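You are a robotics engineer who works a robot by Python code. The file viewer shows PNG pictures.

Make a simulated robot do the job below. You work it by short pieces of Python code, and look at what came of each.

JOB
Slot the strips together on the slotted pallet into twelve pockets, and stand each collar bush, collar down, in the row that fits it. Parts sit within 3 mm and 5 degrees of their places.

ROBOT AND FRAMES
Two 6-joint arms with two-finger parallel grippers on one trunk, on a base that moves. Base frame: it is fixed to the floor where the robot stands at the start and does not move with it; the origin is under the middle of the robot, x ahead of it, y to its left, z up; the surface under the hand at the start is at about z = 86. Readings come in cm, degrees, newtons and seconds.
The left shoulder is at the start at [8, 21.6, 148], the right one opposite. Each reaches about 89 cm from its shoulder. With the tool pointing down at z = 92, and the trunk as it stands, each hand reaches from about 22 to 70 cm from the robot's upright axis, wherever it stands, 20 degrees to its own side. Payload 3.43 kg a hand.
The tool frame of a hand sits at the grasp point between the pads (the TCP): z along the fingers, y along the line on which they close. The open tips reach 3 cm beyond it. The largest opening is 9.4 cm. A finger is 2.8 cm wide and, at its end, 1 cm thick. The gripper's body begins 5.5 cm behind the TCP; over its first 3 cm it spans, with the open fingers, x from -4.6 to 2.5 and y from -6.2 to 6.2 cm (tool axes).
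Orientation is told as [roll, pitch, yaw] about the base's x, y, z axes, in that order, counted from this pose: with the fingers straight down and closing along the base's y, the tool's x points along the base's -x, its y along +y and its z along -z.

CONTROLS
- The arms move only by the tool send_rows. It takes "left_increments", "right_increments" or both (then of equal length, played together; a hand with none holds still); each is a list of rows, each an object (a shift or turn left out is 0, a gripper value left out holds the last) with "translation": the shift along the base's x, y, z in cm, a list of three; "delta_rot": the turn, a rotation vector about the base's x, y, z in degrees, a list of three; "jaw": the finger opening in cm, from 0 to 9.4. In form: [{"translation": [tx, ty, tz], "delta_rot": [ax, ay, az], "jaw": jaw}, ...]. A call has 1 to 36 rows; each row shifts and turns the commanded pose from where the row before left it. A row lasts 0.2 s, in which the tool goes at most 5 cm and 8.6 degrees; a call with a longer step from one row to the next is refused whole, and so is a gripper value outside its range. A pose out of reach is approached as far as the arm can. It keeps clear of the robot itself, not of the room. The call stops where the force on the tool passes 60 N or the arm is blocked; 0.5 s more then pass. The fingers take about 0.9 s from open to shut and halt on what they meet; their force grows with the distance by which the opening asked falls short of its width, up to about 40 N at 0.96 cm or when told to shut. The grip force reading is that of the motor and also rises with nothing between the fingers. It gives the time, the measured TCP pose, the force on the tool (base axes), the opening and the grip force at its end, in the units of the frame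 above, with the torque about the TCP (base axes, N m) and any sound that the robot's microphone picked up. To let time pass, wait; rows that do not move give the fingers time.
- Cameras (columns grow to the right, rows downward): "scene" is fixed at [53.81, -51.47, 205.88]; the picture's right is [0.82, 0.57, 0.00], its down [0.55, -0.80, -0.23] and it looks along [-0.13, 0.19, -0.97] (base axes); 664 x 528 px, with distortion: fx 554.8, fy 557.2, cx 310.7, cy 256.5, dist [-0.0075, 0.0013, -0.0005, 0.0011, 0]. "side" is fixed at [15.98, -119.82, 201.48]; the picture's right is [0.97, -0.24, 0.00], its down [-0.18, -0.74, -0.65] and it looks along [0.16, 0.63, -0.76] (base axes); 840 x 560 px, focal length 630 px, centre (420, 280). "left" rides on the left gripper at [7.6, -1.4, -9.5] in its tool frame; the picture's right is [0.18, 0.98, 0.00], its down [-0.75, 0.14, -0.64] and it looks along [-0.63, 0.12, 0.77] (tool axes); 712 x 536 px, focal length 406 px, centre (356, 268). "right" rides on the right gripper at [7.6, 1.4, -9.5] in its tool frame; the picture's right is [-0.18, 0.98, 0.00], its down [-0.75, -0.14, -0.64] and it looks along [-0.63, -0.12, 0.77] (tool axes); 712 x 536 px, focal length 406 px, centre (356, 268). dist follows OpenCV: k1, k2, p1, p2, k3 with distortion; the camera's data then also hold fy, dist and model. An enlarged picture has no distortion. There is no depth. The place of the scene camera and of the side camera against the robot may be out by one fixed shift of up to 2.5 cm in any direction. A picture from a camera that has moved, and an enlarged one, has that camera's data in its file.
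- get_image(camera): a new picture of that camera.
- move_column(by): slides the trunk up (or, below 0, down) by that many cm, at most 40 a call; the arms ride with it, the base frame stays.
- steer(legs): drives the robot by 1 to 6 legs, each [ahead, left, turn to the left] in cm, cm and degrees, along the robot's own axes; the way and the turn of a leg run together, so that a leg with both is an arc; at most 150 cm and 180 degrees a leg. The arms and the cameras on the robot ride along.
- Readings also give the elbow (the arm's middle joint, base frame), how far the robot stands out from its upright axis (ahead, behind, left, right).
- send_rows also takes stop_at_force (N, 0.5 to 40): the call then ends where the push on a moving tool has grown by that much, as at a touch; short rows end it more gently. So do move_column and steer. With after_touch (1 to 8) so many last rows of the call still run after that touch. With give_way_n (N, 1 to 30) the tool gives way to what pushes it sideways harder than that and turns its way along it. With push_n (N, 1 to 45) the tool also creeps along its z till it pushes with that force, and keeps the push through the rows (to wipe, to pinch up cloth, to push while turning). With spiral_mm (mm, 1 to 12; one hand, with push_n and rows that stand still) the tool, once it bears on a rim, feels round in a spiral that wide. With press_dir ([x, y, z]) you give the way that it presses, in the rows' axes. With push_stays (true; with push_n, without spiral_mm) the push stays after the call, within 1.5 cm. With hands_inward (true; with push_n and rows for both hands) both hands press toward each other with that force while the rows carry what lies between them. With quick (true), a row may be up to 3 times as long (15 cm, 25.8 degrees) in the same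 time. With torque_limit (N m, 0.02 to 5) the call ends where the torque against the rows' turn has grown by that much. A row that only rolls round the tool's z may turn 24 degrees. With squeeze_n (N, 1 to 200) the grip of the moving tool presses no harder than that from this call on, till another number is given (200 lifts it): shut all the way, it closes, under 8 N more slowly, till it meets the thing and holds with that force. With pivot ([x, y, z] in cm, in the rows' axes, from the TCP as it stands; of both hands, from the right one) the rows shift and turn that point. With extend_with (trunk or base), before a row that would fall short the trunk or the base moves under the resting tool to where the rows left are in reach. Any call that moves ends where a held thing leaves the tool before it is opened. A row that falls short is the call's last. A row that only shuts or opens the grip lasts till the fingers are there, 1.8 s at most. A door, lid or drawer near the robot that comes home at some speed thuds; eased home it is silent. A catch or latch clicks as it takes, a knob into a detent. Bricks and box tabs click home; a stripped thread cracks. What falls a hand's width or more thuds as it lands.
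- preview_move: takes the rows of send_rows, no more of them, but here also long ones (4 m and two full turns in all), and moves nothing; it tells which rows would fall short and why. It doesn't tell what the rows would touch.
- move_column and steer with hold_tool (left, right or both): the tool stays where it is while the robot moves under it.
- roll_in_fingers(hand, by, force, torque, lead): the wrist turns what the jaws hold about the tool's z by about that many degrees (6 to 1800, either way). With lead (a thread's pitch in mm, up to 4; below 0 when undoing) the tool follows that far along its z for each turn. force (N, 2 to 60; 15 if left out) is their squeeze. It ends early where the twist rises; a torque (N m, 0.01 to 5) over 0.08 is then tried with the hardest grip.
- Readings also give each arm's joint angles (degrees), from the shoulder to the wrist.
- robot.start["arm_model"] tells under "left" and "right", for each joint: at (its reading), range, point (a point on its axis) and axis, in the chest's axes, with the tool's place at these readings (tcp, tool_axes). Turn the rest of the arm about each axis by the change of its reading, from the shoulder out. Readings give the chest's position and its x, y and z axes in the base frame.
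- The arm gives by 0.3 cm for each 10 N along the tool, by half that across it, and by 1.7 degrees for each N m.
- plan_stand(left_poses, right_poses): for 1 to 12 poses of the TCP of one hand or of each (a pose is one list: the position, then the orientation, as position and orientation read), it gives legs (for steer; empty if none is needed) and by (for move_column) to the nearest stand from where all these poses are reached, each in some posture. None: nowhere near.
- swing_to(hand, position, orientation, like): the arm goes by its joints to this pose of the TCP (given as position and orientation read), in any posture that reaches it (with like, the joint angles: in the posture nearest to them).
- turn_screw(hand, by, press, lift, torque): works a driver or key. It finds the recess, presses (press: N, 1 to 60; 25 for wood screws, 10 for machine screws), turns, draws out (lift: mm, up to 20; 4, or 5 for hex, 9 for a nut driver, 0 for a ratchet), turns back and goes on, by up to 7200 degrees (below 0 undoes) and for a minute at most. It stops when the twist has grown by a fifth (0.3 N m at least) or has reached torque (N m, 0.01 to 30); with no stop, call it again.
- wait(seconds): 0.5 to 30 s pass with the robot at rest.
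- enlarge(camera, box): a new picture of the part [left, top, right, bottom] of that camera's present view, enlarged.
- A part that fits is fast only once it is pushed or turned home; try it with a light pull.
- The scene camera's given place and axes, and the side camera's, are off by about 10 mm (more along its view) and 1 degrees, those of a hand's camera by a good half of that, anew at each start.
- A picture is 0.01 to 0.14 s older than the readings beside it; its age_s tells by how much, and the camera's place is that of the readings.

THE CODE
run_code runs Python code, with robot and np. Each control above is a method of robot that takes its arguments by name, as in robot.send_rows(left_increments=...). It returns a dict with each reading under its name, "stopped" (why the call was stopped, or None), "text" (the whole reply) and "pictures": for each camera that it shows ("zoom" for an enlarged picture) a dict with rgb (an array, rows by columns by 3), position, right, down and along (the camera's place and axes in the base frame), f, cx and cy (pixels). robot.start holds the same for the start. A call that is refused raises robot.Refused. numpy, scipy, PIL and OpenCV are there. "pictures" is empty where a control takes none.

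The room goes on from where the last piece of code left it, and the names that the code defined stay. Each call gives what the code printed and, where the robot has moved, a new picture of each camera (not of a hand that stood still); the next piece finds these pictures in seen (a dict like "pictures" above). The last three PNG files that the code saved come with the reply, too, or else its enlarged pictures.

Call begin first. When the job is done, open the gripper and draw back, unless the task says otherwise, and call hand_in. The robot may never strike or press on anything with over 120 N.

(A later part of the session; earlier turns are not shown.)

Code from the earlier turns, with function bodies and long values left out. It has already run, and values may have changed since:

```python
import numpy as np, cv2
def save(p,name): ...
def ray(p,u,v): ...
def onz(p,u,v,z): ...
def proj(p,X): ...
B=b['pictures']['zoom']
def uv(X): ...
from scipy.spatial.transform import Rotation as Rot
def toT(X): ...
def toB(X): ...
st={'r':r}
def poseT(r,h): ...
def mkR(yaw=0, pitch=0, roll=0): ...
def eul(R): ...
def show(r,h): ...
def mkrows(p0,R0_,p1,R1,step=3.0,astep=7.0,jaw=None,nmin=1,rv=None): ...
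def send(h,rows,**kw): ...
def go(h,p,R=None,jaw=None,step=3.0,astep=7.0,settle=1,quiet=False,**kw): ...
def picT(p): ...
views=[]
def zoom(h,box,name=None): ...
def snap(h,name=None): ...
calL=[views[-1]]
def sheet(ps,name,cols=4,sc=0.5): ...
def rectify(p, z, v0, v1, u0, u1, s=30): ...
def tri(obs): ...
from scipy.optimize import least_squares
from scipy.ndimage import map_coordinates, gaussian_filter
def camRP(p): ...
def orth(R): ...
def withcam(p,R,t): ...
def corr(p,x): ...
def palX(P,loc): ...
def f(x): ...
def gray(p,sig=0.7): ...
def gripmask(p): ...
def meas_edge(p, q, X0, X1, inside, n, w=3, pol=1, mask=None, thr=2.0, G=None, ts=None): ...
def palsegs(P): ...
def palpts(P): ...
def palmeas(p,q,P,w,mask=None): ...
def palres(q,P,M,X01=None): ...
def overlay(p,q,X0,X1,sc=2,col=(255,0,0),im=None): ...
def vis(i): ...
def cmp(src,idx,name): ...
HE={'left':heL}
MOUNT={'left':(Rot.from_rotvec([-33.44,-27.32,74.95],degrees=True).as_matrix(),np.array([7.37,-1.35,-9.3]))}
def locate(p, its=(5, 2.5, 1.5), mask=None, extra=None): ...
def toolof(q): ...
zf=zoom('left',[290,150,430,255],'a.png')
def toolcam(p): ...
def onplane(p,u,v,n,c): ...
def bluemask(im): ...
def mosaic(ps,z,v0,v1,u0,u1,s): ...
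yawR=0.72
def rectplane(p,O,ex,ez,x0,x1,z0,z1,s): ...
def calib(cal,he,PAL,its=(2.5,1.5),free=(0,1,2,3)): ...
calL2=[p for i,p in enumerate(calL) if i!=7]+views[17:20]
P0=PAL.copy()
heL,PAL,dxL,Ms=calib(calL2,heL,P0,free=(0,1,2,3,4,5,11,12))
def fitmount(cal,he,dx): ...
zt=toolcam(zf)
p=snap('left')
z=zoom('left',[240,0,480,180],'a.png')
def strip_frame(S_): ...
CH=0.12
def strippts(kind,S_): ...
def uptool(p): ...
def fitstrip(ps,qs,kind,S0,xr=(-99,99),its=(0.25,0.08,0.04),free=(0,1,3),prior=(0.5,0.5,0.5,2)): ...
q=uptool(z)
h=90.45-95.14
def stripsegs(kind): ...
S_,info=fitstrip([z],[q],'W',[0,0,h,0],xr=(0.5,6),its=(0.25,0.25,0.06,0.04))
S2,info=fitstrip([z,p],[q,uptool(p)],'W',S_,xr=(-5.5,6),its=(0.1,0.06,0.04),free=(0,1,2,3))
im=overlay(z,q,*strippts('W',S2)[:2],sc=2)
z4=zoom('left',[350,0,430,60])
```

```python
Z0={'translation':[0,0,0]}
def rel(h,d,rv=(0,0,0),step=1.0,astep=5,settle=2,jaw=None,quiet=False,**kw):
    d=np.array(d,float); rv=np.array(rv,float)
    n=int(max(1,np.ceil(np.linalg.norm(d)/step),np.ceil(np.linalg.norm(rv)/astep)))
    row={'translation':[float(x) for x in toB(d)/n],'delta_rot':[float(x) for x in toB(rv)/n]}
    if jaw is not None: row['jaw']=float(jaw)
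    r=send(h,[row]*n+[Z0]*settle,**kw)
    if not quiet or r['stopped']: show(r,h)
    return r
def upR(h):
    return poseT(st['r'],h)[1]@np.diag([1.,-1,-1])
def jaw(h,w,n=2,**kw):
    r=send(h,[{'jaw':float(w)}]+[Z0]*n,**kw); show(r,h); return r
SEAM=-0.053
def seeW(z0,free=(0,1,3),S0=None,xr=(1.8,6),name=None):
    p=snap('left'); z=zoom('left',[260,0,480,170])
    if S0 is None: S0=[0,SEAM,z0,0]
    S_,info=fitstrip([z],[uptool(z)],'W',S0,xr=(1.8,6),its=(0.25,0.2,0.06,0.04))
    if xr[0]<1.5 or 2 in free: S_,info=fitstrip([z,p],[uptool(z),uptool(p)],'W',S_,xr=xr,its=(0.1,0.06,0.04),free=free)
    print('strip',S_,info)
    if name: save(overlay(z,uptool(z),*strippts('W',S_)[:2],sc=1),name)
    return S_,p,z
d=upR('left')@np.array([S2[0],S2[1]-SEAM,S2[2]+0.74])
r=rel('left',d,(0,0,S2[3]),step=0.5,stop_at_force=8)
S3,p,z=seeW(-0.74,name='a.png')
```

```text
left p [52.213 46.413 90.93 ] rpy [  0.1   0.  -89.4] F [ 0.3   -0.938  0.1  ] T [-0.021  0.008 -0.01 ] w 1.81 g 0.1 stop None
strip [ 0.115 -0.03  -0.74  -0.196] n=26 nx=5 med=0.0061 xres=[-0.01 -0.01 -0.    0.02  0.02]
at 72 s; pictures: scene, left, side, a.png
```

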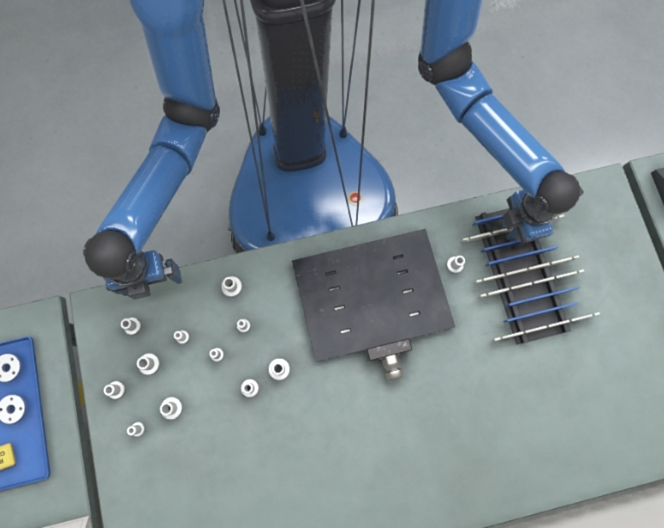

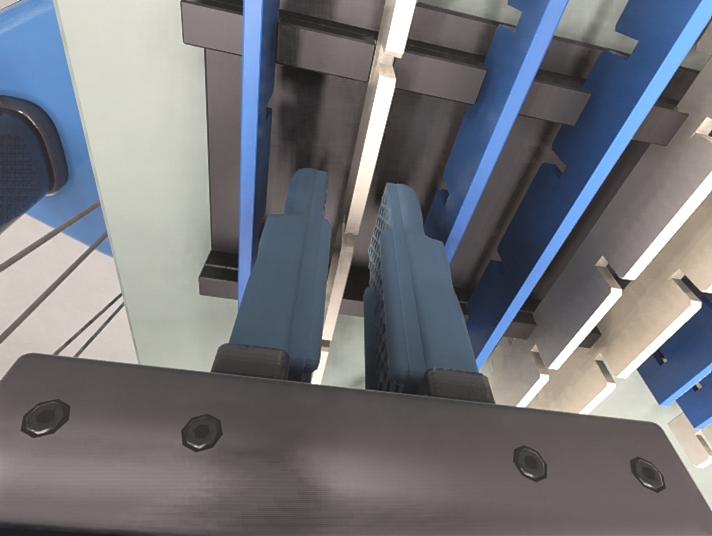

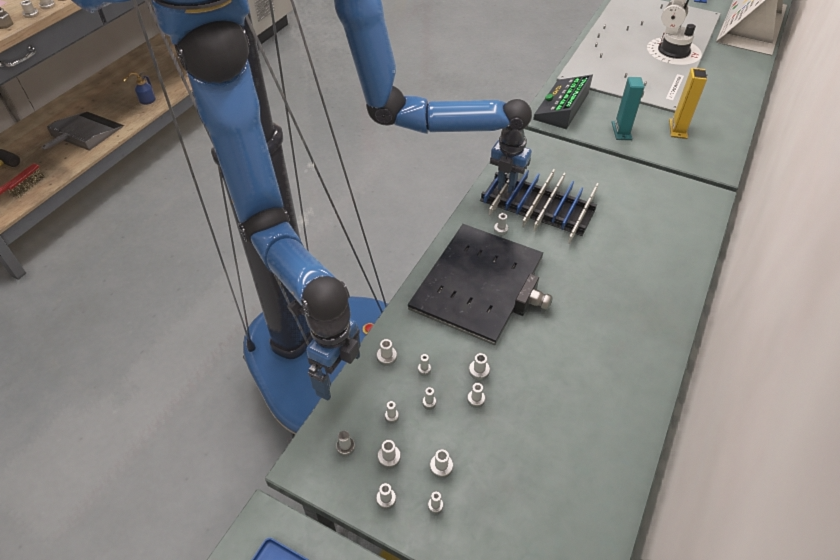

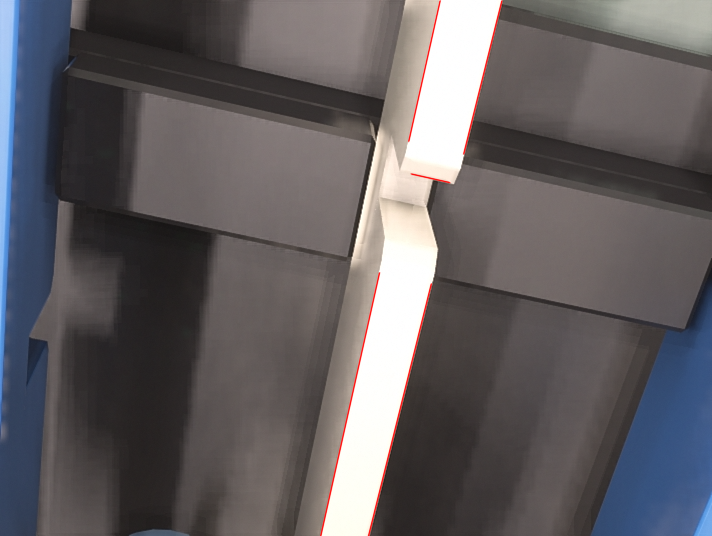

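```python
S3,p,z=seeW(-0.74,free=(0,1,2,3),xr=(-5.5,6))
r=jaw('left',0,3)
S4,p,z=seeW(S3[2],S0=S3)
r=rel('left',[0,0,1.2],step=0.3,stop_at_force=12)
S5,p,z=seeW(S3[2],S0=S3)
if not r['stopped']:
    r=rel('left',[0,0,6.5],step=1.5)
    S5,p,z=seeW(S3[2],S0=S3,name='a.png')
```

```text
strip [ 0.137 -0.017 -0.626 -0.176] n=111 nx=18 med=0.0056 xres=[-0.   -0.01 -0.    0.   -0.   -0.   -0.   -0.    0.02  0.04  0.05  0.05  0.03 -0.01 -0.   -0.    0.02  0.02]
left p [52.22  46.406 90.94 ] rpy [  0.1   0.  -89.4] F [-0.208  0.083  0.1  ] T [-0.014  0.001 -0.04 ] w 0.33 g 40.2 stop None
strip [ 0.141 -0.04  -0.626  0.235] n=26 nx=5 med=0.0040 xres=[-0.01 -0.01 -0.    0.02  0.02]
left p [52.143 46.417 92.28 ] rpy [  0.1   0.  -89.4] F [ 0.688  0.881 -0.4  ] T [0.001 0.014 0.02 ] w 0.33 g 40.3 stop None
strip [ 0.141 -0.039 -0.626  0.289] n=26 nx=5 med=0.0043 xres=[-0.01 -0.01 -0.    0.02  0.02]
left p [52.505 46.311 98.86 ] rpy [  0.1   0.  -89.4] F [ 0.091  0.349 -1.   ] T [-0.021  0.008 -0.01 ] w 0.33 g 39.9 stop None
strip [ 0.151 -0.038 -0.626  0.304] n=26 nx=5 med=0.0036 xres=[-0.02 -0.02  0.01  0.    0.01]
at 76 s; pictures: scene, left, side, a.png
```

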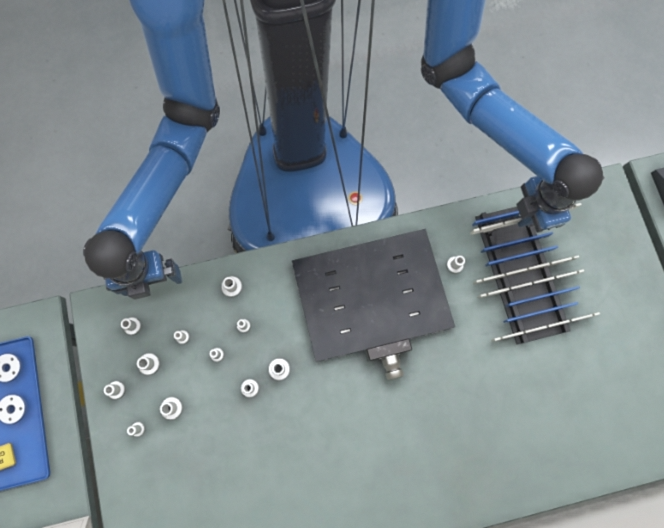

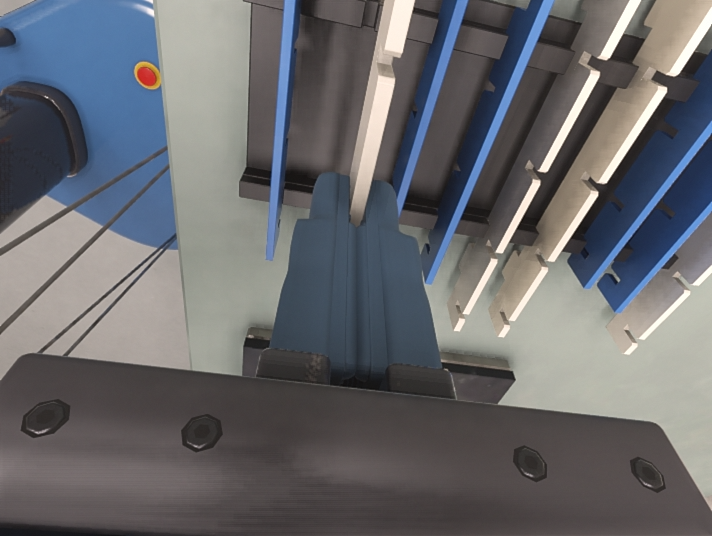

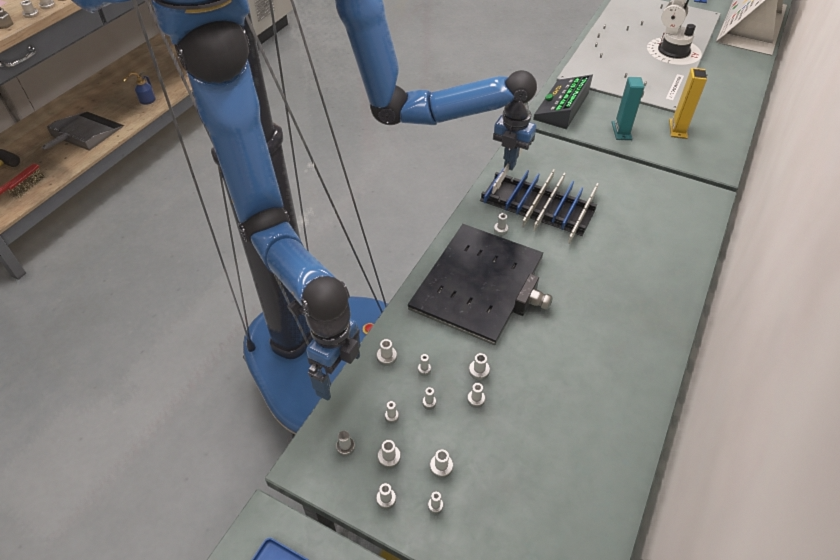

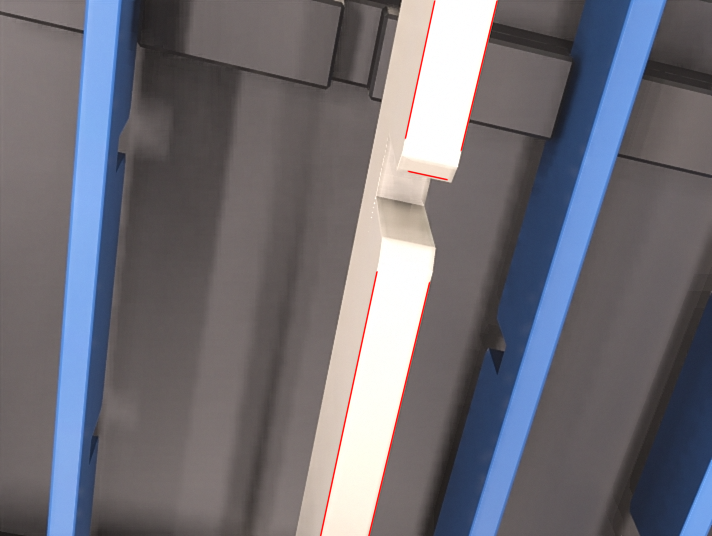

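```python
ROWS=[-6.3,-2.9,1.3,6.3]
placed=[]   # (kind, world pose)
def boxmask(m,q,S_,L,z0=-2.5,pad=0.25):
    O,R=strip_frame(S_)
    xs=np.linspace(-L,L,13)
    for a,b in zip(xs[:-1],xs[1:]):
        P=np.array([[x,y,z] for x in(a,b) for y in(-.2-pad,.2+pad) for z in(z0,0.1)])@R.T+O
        if ((P-q['position'])@q['along']).min()<1: continue
        px=np.clip(proj(q,P),-5000,5000)
        cv2.fillConvexPoly(m,cv2.convexHull(px.astype(np.int32)),1)
def worldstrip(q,Sh):
    pt,Rt=toolof(q); Ru=Rt@np.diag([1.,-1,-1]); O,R=strip_frame(Sh)
    return pt+Ru@O,Ru@R
def locate2(p,Sh=None,kind=None,verbose=True):
    q0=corr(p,HE[p['cam']]); m=gripmask(p).astype(np.uint8)
    for k,S_ in placed: boxmask(m,q0,S_,11.5 if k=='W' else 7.8)
    if Sh is not None: boxmask(m,uptool(p),Sh,11.5 if kind=='W' else 7.8,-3.3)
    q=locate(p,mask=m>0); q['mask']=m
    return q
def target(kind,i):
    if kind=='W': return palX(PAL,[ROWS[i],0,2.5])[0],PAL[3]-90
    return palX(PAL,[0,5*(i-2),2.5])[0],PAL[3]+180
def stripErr(kind,i,Sh,name=None):
    p=snap('left'); q=locate2(p,Sh,kind)
    O,R=worldstrip(q,Sh); T,yaw=target(kind,i)
    Rt=Rot.from_euler('z',yaw,degrees=True).as_matrix()
    rv=Rot.from_matrix(Rt@R.T).as_rotvec(degrees=True)
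    print('  n',q['n'],'med %.2f'%q['med'],'d',q['d'],'| to go',T-O,'rv',rv)
    if name: save(overlay(p,q,*palpts(PAL)[:2]),name)
    return T-O,rv,q
SH=S5.copy()
```

```text
at 76 s; pictures: none, as the robot has not moved
```

```python
def target(kind,i):
    if kind=='W': return palX(PAL,[ROWS[i],0,2.5])[0],PAL[3]+90
    return palX(PAL,[0,5*(i-2),2.5])[0],PAL[3]+180
def toolfor(kind,i,Sh,up):
    T,yaw=target(kind,i); ty=yaw-Sh[3]
    Ru=Rot.from_euler('z',ty,degrees=True).as_matrix()
    return T+[0,0,up]-Ru@Sh[:3],Ru@np.diag([1.,-1,-1])
pt,Rt=toolfor('W',0,SH,2.3); print(pt,eul(Rt))
r=go('left',[pt[0],pt[1],99],Rt,step=2.5,settle=1)
r=rel('left',pt-poseT(r,'left')[0],step=1.5,settle=3)
S6,p,z=seeW(SH[2],S0=SH)
e,rv,q=stripErr('W',0,S6,'a.png')
zs=zoom('scene',[300,235,440,300],'b.png')
```

```text
[52.349 13.476 93.989] [  0.      0.    -89.894]
left p [52.095 13.52  98.78 ] rpy [ -0.   -0.3 -89.9] F [-0.315 -0.548 -0.4  ] T [-0.013  0.015  0.01 ] w 0.33 g 40.3 stop None
left p [52.365 13.547 93.96 ] rpy [ -0.   -0.3 -89.9] F [-0.466  0.523 -0.5  ] T [-0.002 -0.028  0.01 ] w 0.33 g 39.9 stop None
strip [ 0.137 -0.04  -0.626  0.323] n=26 nx=5 med=0.0049 xres=[-0. -0.  0. -0.  0.]
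  n 43 med 0.14 d [-0.089  0.083  0.048 -0.065  0.088  0.193] | to go [ 0.034  0.169 -2.272] rv [ 0.389  0.102 -0.067]
at 81 s; pictures: scene, left, side, a.png, b.png
```

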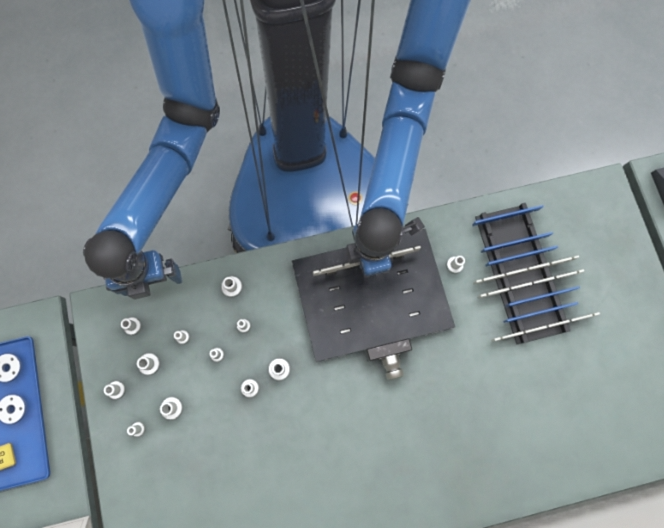

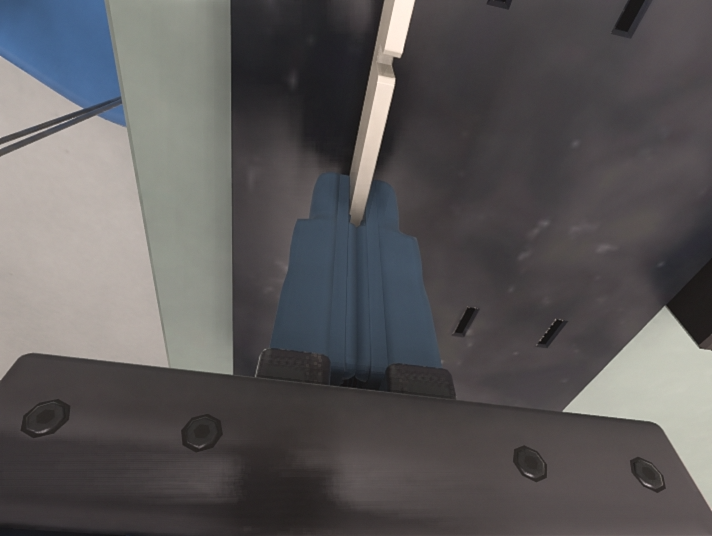

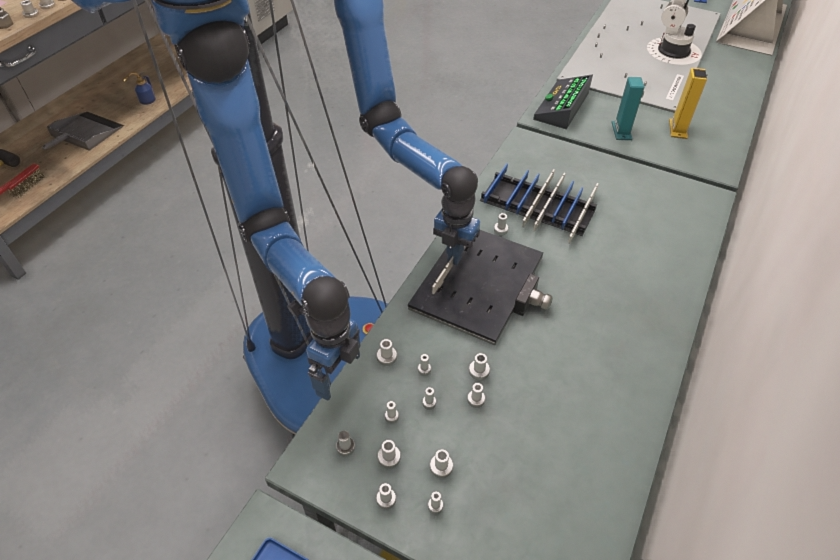

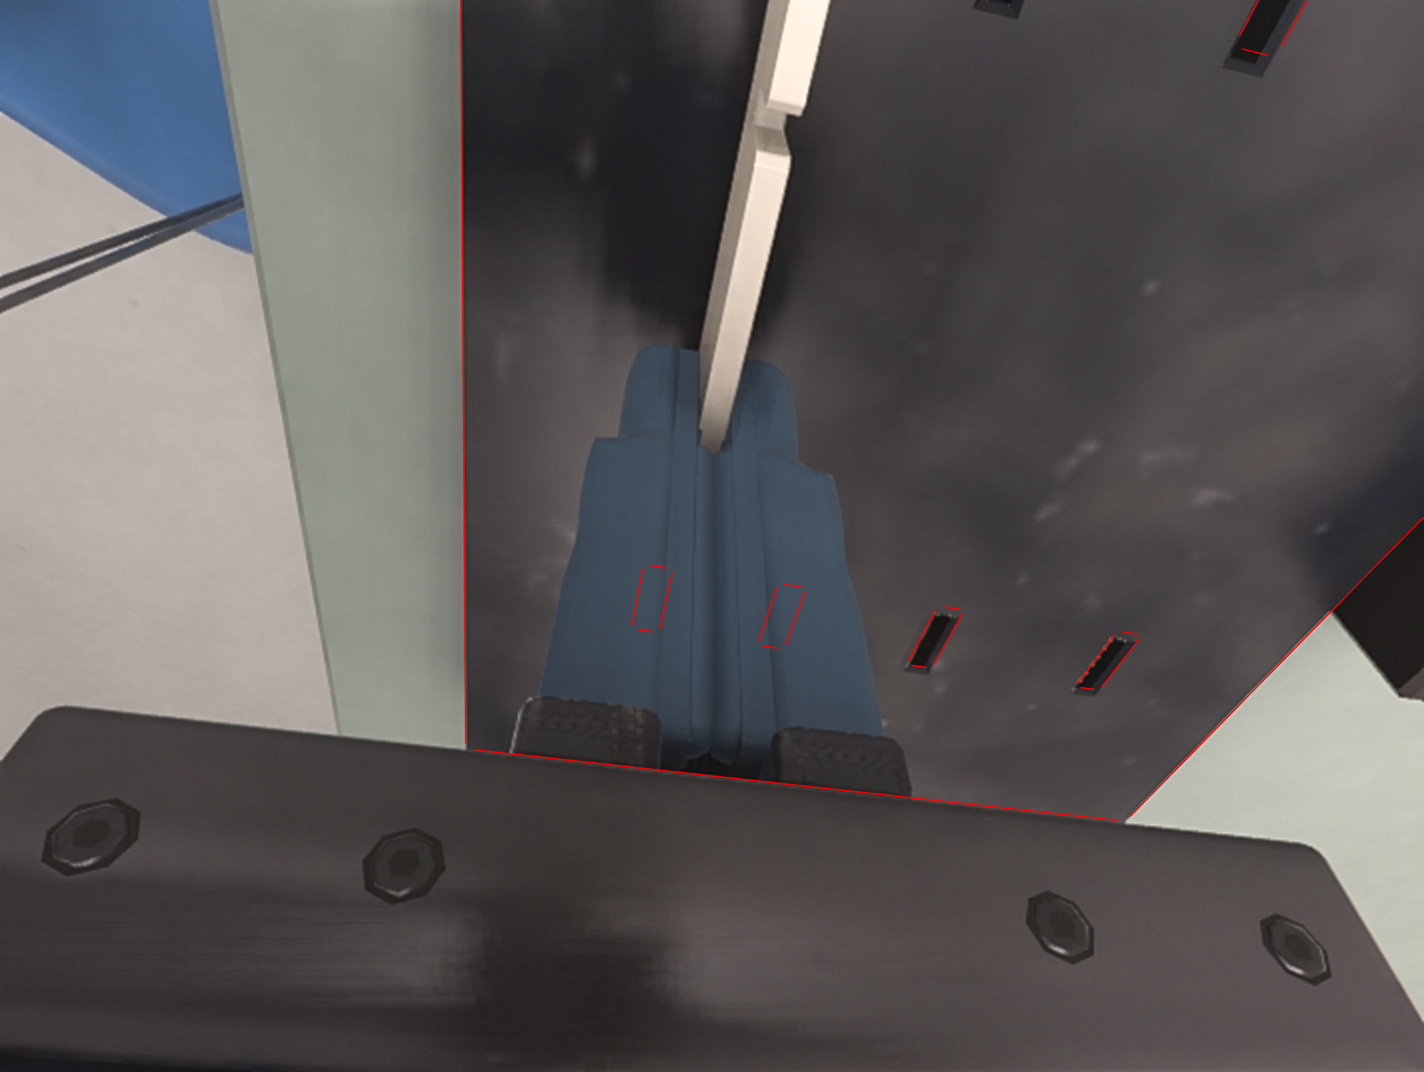

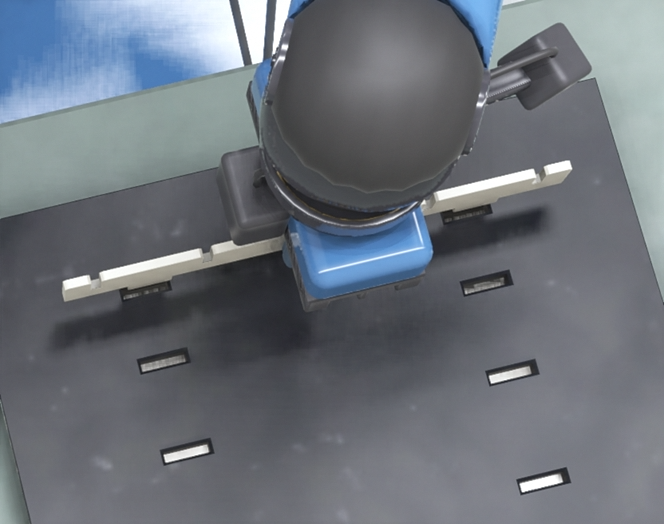

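```python
def fixmeas(p,q,w,mask=None):
    X0,X1,sg=palpts(PAL); L=[]
    for j,s_ in enumerate(sg):
        ins=np.array([s_[2][0],s_[2][1],0.])
        if s_[4]=='o':
            sil=(q['position']-X0[j])@ins>0
            if p['cam']=='side' and not sil: continue
            ts=[t for t in (np.arange(26)+.5)/26 if abs(t-.5)>0.2] if s_[2][0]==-1 else None
            m=meas_edge(p,q,X0[j],X1[j],ins,s_[3],w,1,mask,12,ts=ts); wt=1 if sil else 0.3
        else: m=meas_edge(p,q,X0[j],X1[j],ins,s_[3],min(w,2.0),1,mask,5); wt=0.7
        L+=[(j,t,*px,*nn,wt) for t,px,nn,g in m]
    return np.array(L)
def calfixed(ps,x0,its=(3,2,1.5)):
    x=x0.copy(); X01=palpts(PAL)[:2]
    for w in its:
        Ms=[fixmeas(p,corr(p,x),w) for p in ps]
        def f(x):
            res=np.concatenate([palres(corr(p,x),PAL,M,X01) for p,M in zip(ps,Ms)])/0.3
            return np.r_[np.sign(res)*np.sqrt(2*np.log1p(res**2/2)),x[:3]/1.0,x[3:]/1.5]
        s=least_squares(f,x,x_scale=[1,1,1,2,2,2]); x=s.x
    print(x,sum(map(len,Ms)),np.median(np.abs(np.concatenate([palres(corr(p,x),PAL,M,X01) for p,M in zip(ps,Ms)]))))
    print('sd',np.sqrt(np.diag(np.linalg.inv(s.jac.T@s.jac))))
    return x
Bz=picT(B); Bz['cam']='scene'
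pts=[((465,41),[-PAL[4],PAL[5]]),((550,326),[PAL[4],PAL[5]]),((145,427),[PAL[4],-PAL[5]]),((187,169),[-6.3,-7.5]),((199,213),[-2.9,-7.5]),((213,269),[1.3,-7.5]),((230,337),[6.3,-7.5]),((385,121),[-6.3,7.5]),((397,165),[-2.9,7.5]),((413,220),[1.3,7.5]),((432,287),[6.3,7.5])]
s=least_squares(lambda x:np.r_[(proj(corr(Bz,x),palX(PAL,[l for _,l in pts]))-np.array([u for u,_ in pts])-0.5).ravel(),x[:3],x[3:]/1.5],np.zeros(6)); print(s.x,np.abs(s.fun).max())
zs2=zoom('scene',[286,226,460,364])
xs=calfixed([Bz,zs,zs2],s.x); HE['scene']=xs
print(corr(zs,xs)['position'])
O,R=worldstrip(q,S6)
def seeFixed(p,kind,S0,free=(0,1,3),its=(0.3,0.12,0.08),name=None):
    q=corr(p,HE[p['cam']])
    S_,info=fitstrip2([p],[q],kind,S0,its=its,free=free)
    if name:
        im=overlay(p,q,*palpts(PAL)[:2],col=(0,255,0)); save(overlay(p,q,*strippts2(kind,S_)[:2],im=im),name)
    return S_,info
def stripsegs2(kind):
    # for views from above: top-face outline
    sg=[]
    if kind=='W':
        b=[-11.3,-10.225-CH,-9.775+CH,-5.225-CH,-4.775+CH,-.225-CH,.225+CH,4.775-CH,5.225+CH,9.775-CH,10.225+CH,11.3]
        for i in range(0,12,2):
            for sy in(-1,1): sg.append(([b[i]+.1,sy*.2,0],[b[i+1]-.1,sy*.2,0],[0,-sy,0],max(2,int((b[i+1]-b[i])*4)),'l'))
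        for sx in(-1,1): sg.append(([sx*11.3,-.1,0],[sx*11.3,.1,0],[-sx,0,0],4,'x'))
        for n_ in(-10,-5,0,5,10):
            for sx in (-1,1): sg.append(([n_+sx*.225,-.1,-CH],[n_+sx*.225,.1,-CH],[sx,0,0],3,'x'))
    else:
        for sy in(-1,1): sg.append(([-7.5,sy*.2,0],[7.5,sy*.2,0],[0,-sy,0],60,'l'))
        for sx in(-1,1): sg.append(([sx*7.6,-.1,0],[sx*7.6,.1,0],[-sx,0,0],5,'x'))
    return sg
def strippts2(kind,S_):
    O,R=strip_frame(S_); sg=stripsegs2(kind)
    return np.array([s[0] for s in sg])@R.T+O,np.array([s[1] for s in sg])@R.T+O,np.array([s[2] for s in sg])@R.T,sg
def fitstrip2(ps,qs,kind,S0,its=(0.25,0.08,0.04),free=(0,1,3),prior=(0.3,0.3,0.1,1),xr=(-99,99)):
    # silhouette edges only
    S_=np.array(S0,float); free=list(free)
    for wi,wc in enumerate(its):
        X0,X1,IN,sg=strippts2(kind,S_); Ms=[]
        for p,q in zip(ps,qs):
            im=p['rgb'].astype(float)
            G=gaussian_filter(im.mean(2) if kind=='W' else np.clip(im[...,2]-im[...,0],0,None),0.7)
            L=[]
            for j,s_ in enumerate(sg):
                if (q['position']-X0[j])@IN[j]<0: continue
                ts=[t for t in (np.arange(s_[3])+.5)/s_[3] if xr[0]<s_[0][0]+t*(s_[1][0]-s_[0][0])<xr[1]]
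                dist=np.linalg.norm((X0[j]+X1[j])/2-q['position'])
                w=max(2,wc*q['f']/dist)
                m=meas_edge(p,q,X0[j],X1[j],IN[j],0,w,-1,None,15 if kind=='W' else 12,G,ts)
                L+=[(j,t,*px,*nn,dist/q['f']/0.012) for t,px,nn,g in m]
            Ms.append(np.array(L).reshape(-1,7))
        def f(x):
            T=S_.copy(); T[free]=x; X01=strippts2(kind,T)[:2]
            res=np.concatenate([palres(q,None,M,X01) for q,M in zip(qs,Ms) if len(M)])
            if wi==0: res=res/4
            return np.r_[np.sign(res)*np.sqrt(2*np.log1p(res**2/2)),((T-S0)/prior)[free]]
        s=least_squares(f,S_[free]); S_[free]=s.x
    X01=strippts2(kind,S_)[:2]
    res=np.concatenate([palres(q,None,M,X01) for q,M in zip(qs,Ms) if len(M)])*0.012
    isx=np.concatenate([[sg[int(j)][4]=='x' for j in M[:,0]] for M in Ms if len(M)]).astype(bool)
    return S_,'n=%d nx=%d med=%.4f xres=%s'%(len(res),isx.sum(),np.median(np.abs(res)),np.round(res[isx],2))
Sw,info=seeFixed(zs,'W',[*O,PAL[3]+90],name='a.png'); print(O,Sw,info,target('W',0))
```

```text
[-0.332 -0.306 -0.372 -0.323  0.43   0.928] 1.47506683035148
[-0.395 -0.129 -0.33  -0.647  0.341  1.413] 379 0.18062247751726573
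sd [0.094 0.068 0.012 0.14  0.195 0.037]
[ 74.264  -3.263 204.426]
[52.354 13.458 93.335] [52.327 13.78  93.335 90.389] n=58 nx=15 med=0.0010 xres=[-0.01 -0.01 -0.01 -0.01 -0.01 -0.01 -0.01  0.01  0.01  0.    0.03  0.02  0.06  0.06  0.06] (array([52.387, 13.627, 91.064]), np.float64(90.40980829875963))
at 81 s; pictures: a.png
```

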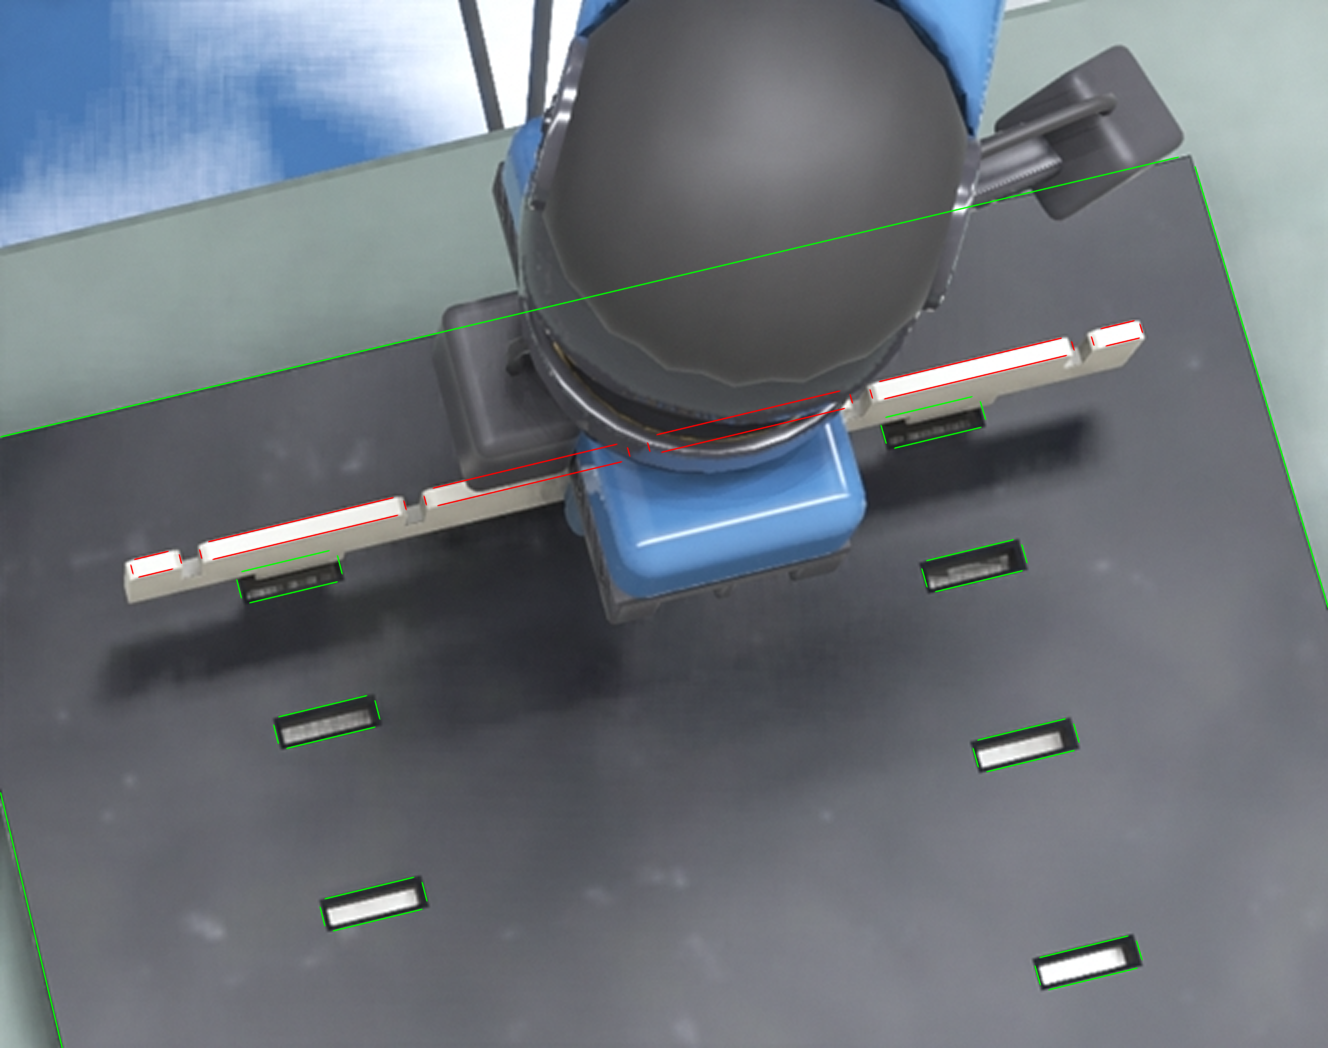

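```python
def sceneStrip(kind,i,Sh,name=None,S0=None):
    # height and tilt from the hand's readings, place from the scene camera
    p=snap('left'); q=corr(p,HE['left']); O1,R1=worldstrip(q,Sh)
    pt,Rt=p['tcp']; Ru=Rt@np.diag([1.,-1,-1]); O2=pt+Ru@Sh[:3]; O=(O1+O2)/2
    T,yaw=target(kind,i)
    zs=zoom('scene',[298,232,448,350])
    yw=np.degrees(np.arctan2(R1[1,0],R1[0,0])); yw=yaw+((yw-yaw+180)%360-180)
    Sw,info=seeFixed(zs,kind,[*O,yw],name=name)
    Rt_=Rot.from_euler('z',yaw,degrees=True).as_matrix()
    rv=Rot.from_matrix(Rt_@R1.T).as_rotvec(degrees=True); rv[2]=yaw-Sw[3]
    print('  readings say',T-O,'scene says',T-Sw[:3],'rv',rv,info[:60])
    return T-Sw[:3],rv
r=rel('left',[0.04,-0.15,-1.15],(0.35,0,0),step=0.4,settle=3)
e,rv=sceneStrip('W',0,S6,'a.png')
```

```text
left p [52.479 13.435 92.95 ] rpy [  0.1   0.3 -90. ] F [-0.623  0.248 -0.2  ] T [ 0.014 -0.001  0.01 ] w 0.33 g 40.0 stop None
  readings say [-0.019  0.05  -1.254] scene says [ 0.003 -0.001 -1.254] rv [-0.18   0.06  -0.082] n=59 nx=16 med=0.0012 xres=[-0.03 -0.03 -0.03 -0.03 -0.02 -0
at 82 s; pictures: scene, left, side, a.png
```

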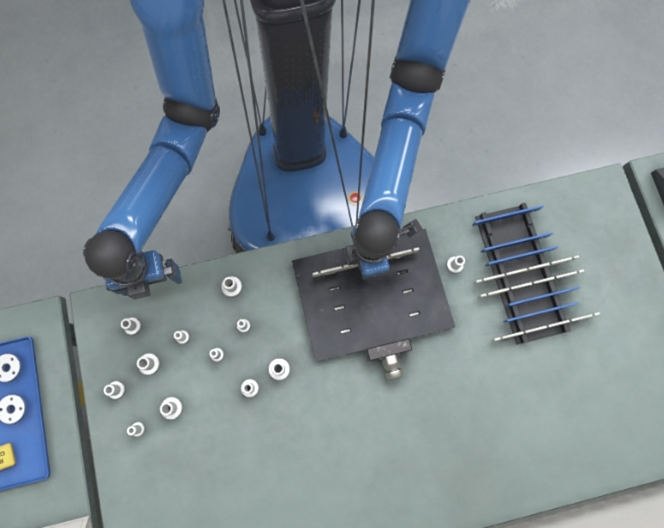

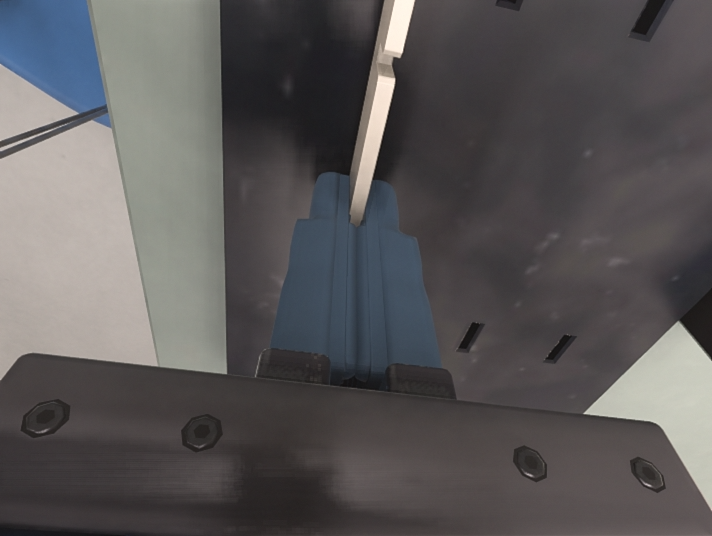

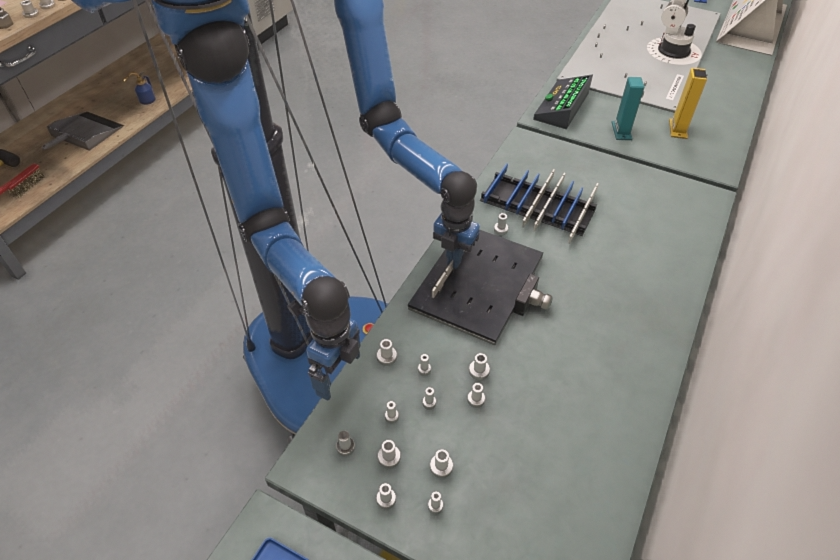

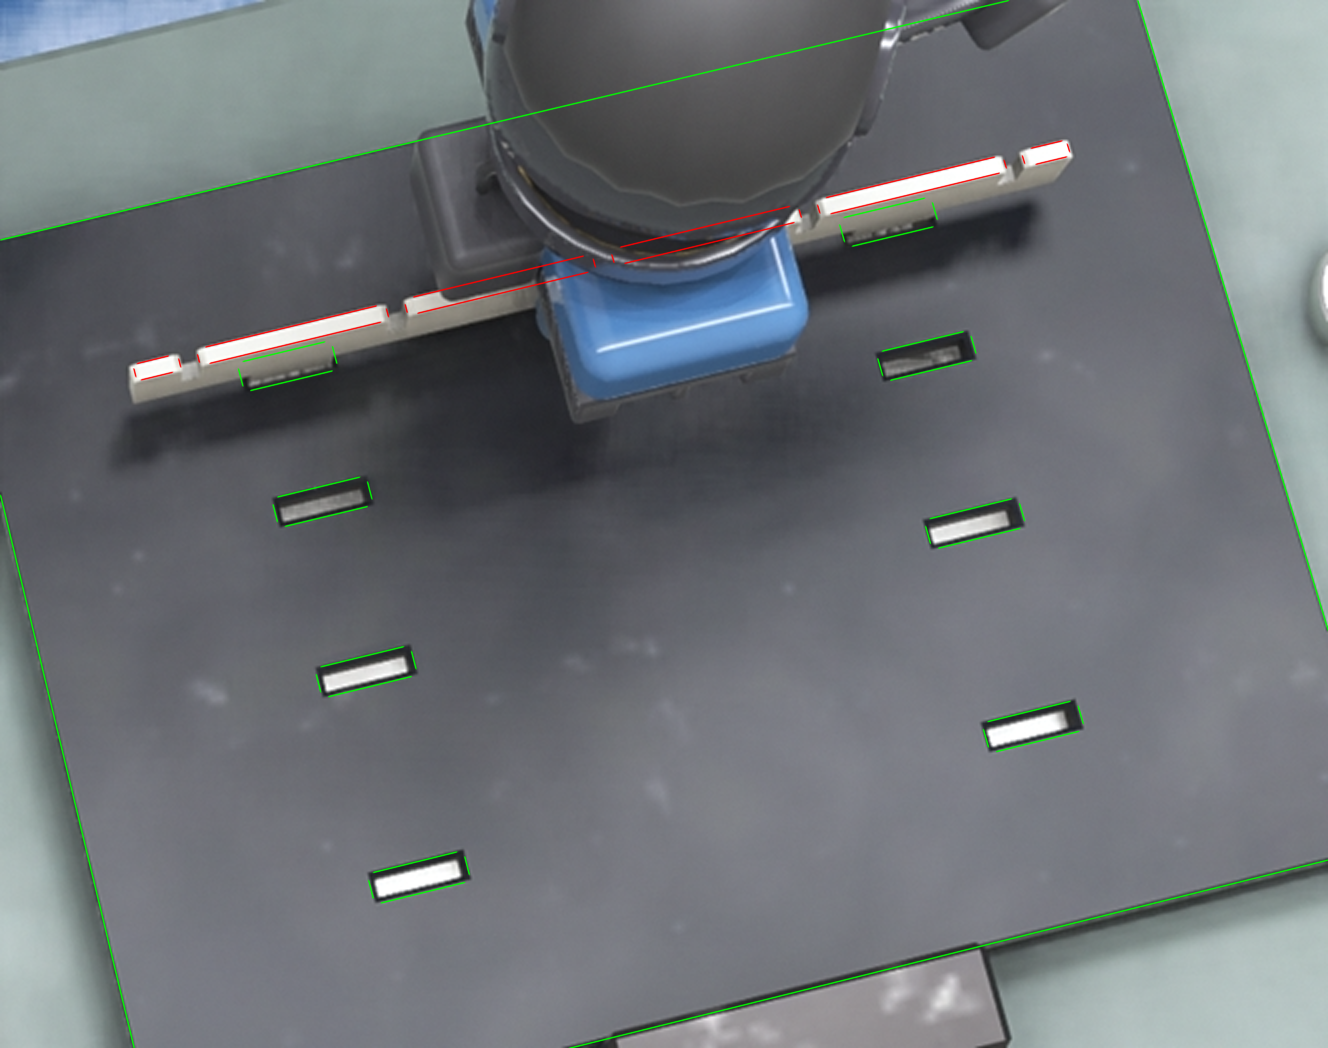

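```python
def creep(h,total,chunk=0.3,step=0.1,lim=6):
    done=0
    while done<total-1e-6:
        c=min(chunk,total-done)
        r=rel(h,[0,0,-c],step=step,settle=3,stop_at_force=lim); done+=c
        for l in r['text'].split('\n'):
            if 'sound' in l or 'heard' in l or 'click' in l: print(l)
        if r['stopped']: break
    return r
r=creep('left',1.7)
print(r['text'])
e,rv=sceneStrip('W',0,S6,'a.png')
zz=zoom('side',[405,225,525,325],'b.png')
```

```text
left p [52.393 13.291 92.71 ] rpy [  0.1   0.4 -90. ] F [-0.54   0.456  0.2  ] T [ 0.006 -0.022 -0.01 ] w 0.33 g 40.2 stop None
left p [52.334 13.372 92.23 ] rpy [  0.    0.4 -90. ] F [-0.307 -0.407 -0.5  ] T [ 0.017  0.042 -0.04 ] w 0.33 g 40.5 stop None
left p [52.405 13.382 92.11 ] rpy [  0.    0.3 -90. ] F [-1.245 -0.707 -0.4  ] T [0.002 0.042 0.   ] w 0.33 g 39.6 stop None
left p [52.431 13.338 91.76 ] rpy [  0.    0.2 -90. ] F [-1.263  0.214  0.3  ] T [-0.105  0.013 -0.02 ] w 0.33 g 40.0 stop None
left p [52.431 13.338 91.75 ] rpy [  0.1   0.  -89.9] F [-0.341  0.232  0.2  ] T [-0.086 -0.009  0.   ] w 0.33 g 40.0 stop stopped in row 4 (left hand): the force on the tool changed by as much as was asked; the commanded pose now lies on the row's line, as far along as the tool got
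time: 89.1
left_position: [48.02, -24.92, 91.75]
left_orientation: [0.1, 0.0, -131.6]
left_ft_force: [-0.1, 0.4, 0.2]
left_torque: [-0.07, 0.05, 0.0]
left_width: 0.33
left_grasp_force: 40.0
left_joint angles: [-28.4, 6.9, 0.0, 89.6, -0.1, -96.3, -61.2]
left_elbow: [36.9, 5.35, 112.43]
right_position: [16.19, -53.61, 99.92]
right_orientation: [-0.1, 0.0, -42.2]
right_ft_force: [-0.8, -0.6, -0.5]
right_torque: [0.01, 0.03, 0.01]
right_width: 9.4
right_grasp_force: 0.0
right_joint angles: [31.0, 2.3, 0.0, 109.9, 0.0, -112.2, -31.0]
right_elbow: [7.3, -23.93, 111.83]
left joints allow a turn about the tool's z of: [110.0, -230.0]
trunk travel left (down, up): [-81.1, 2.9]
robot x, y, heading: [14.18, 2.3, -42.0]
stands out: [48.4, 38.7, 33.1, 46.3]
chest position: [14.13, 2.1, 147.94]
chest axes: [[0.7427, -0.6696, -0.0001], [0.6696, 0.7427, 0.0], [0.0, -0.0001, 1.0]]
stopped in row 4 (left hand): the force on the tool changed by as much as was asked; the commanded pose now lies on the row's line, as far along as the tool got
  readings say [-0.145  0.134 -0.022] scene says [ 0.001  0.008 -0.022] rv [0.02  0.062 0.021] n=59 nx=16 med=0.0012 xres=[-0.03 -0.03 -0.03 -0.03 -0.01 -0
at 89 s; pictures: scene, left, side, a.png, b.png
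```

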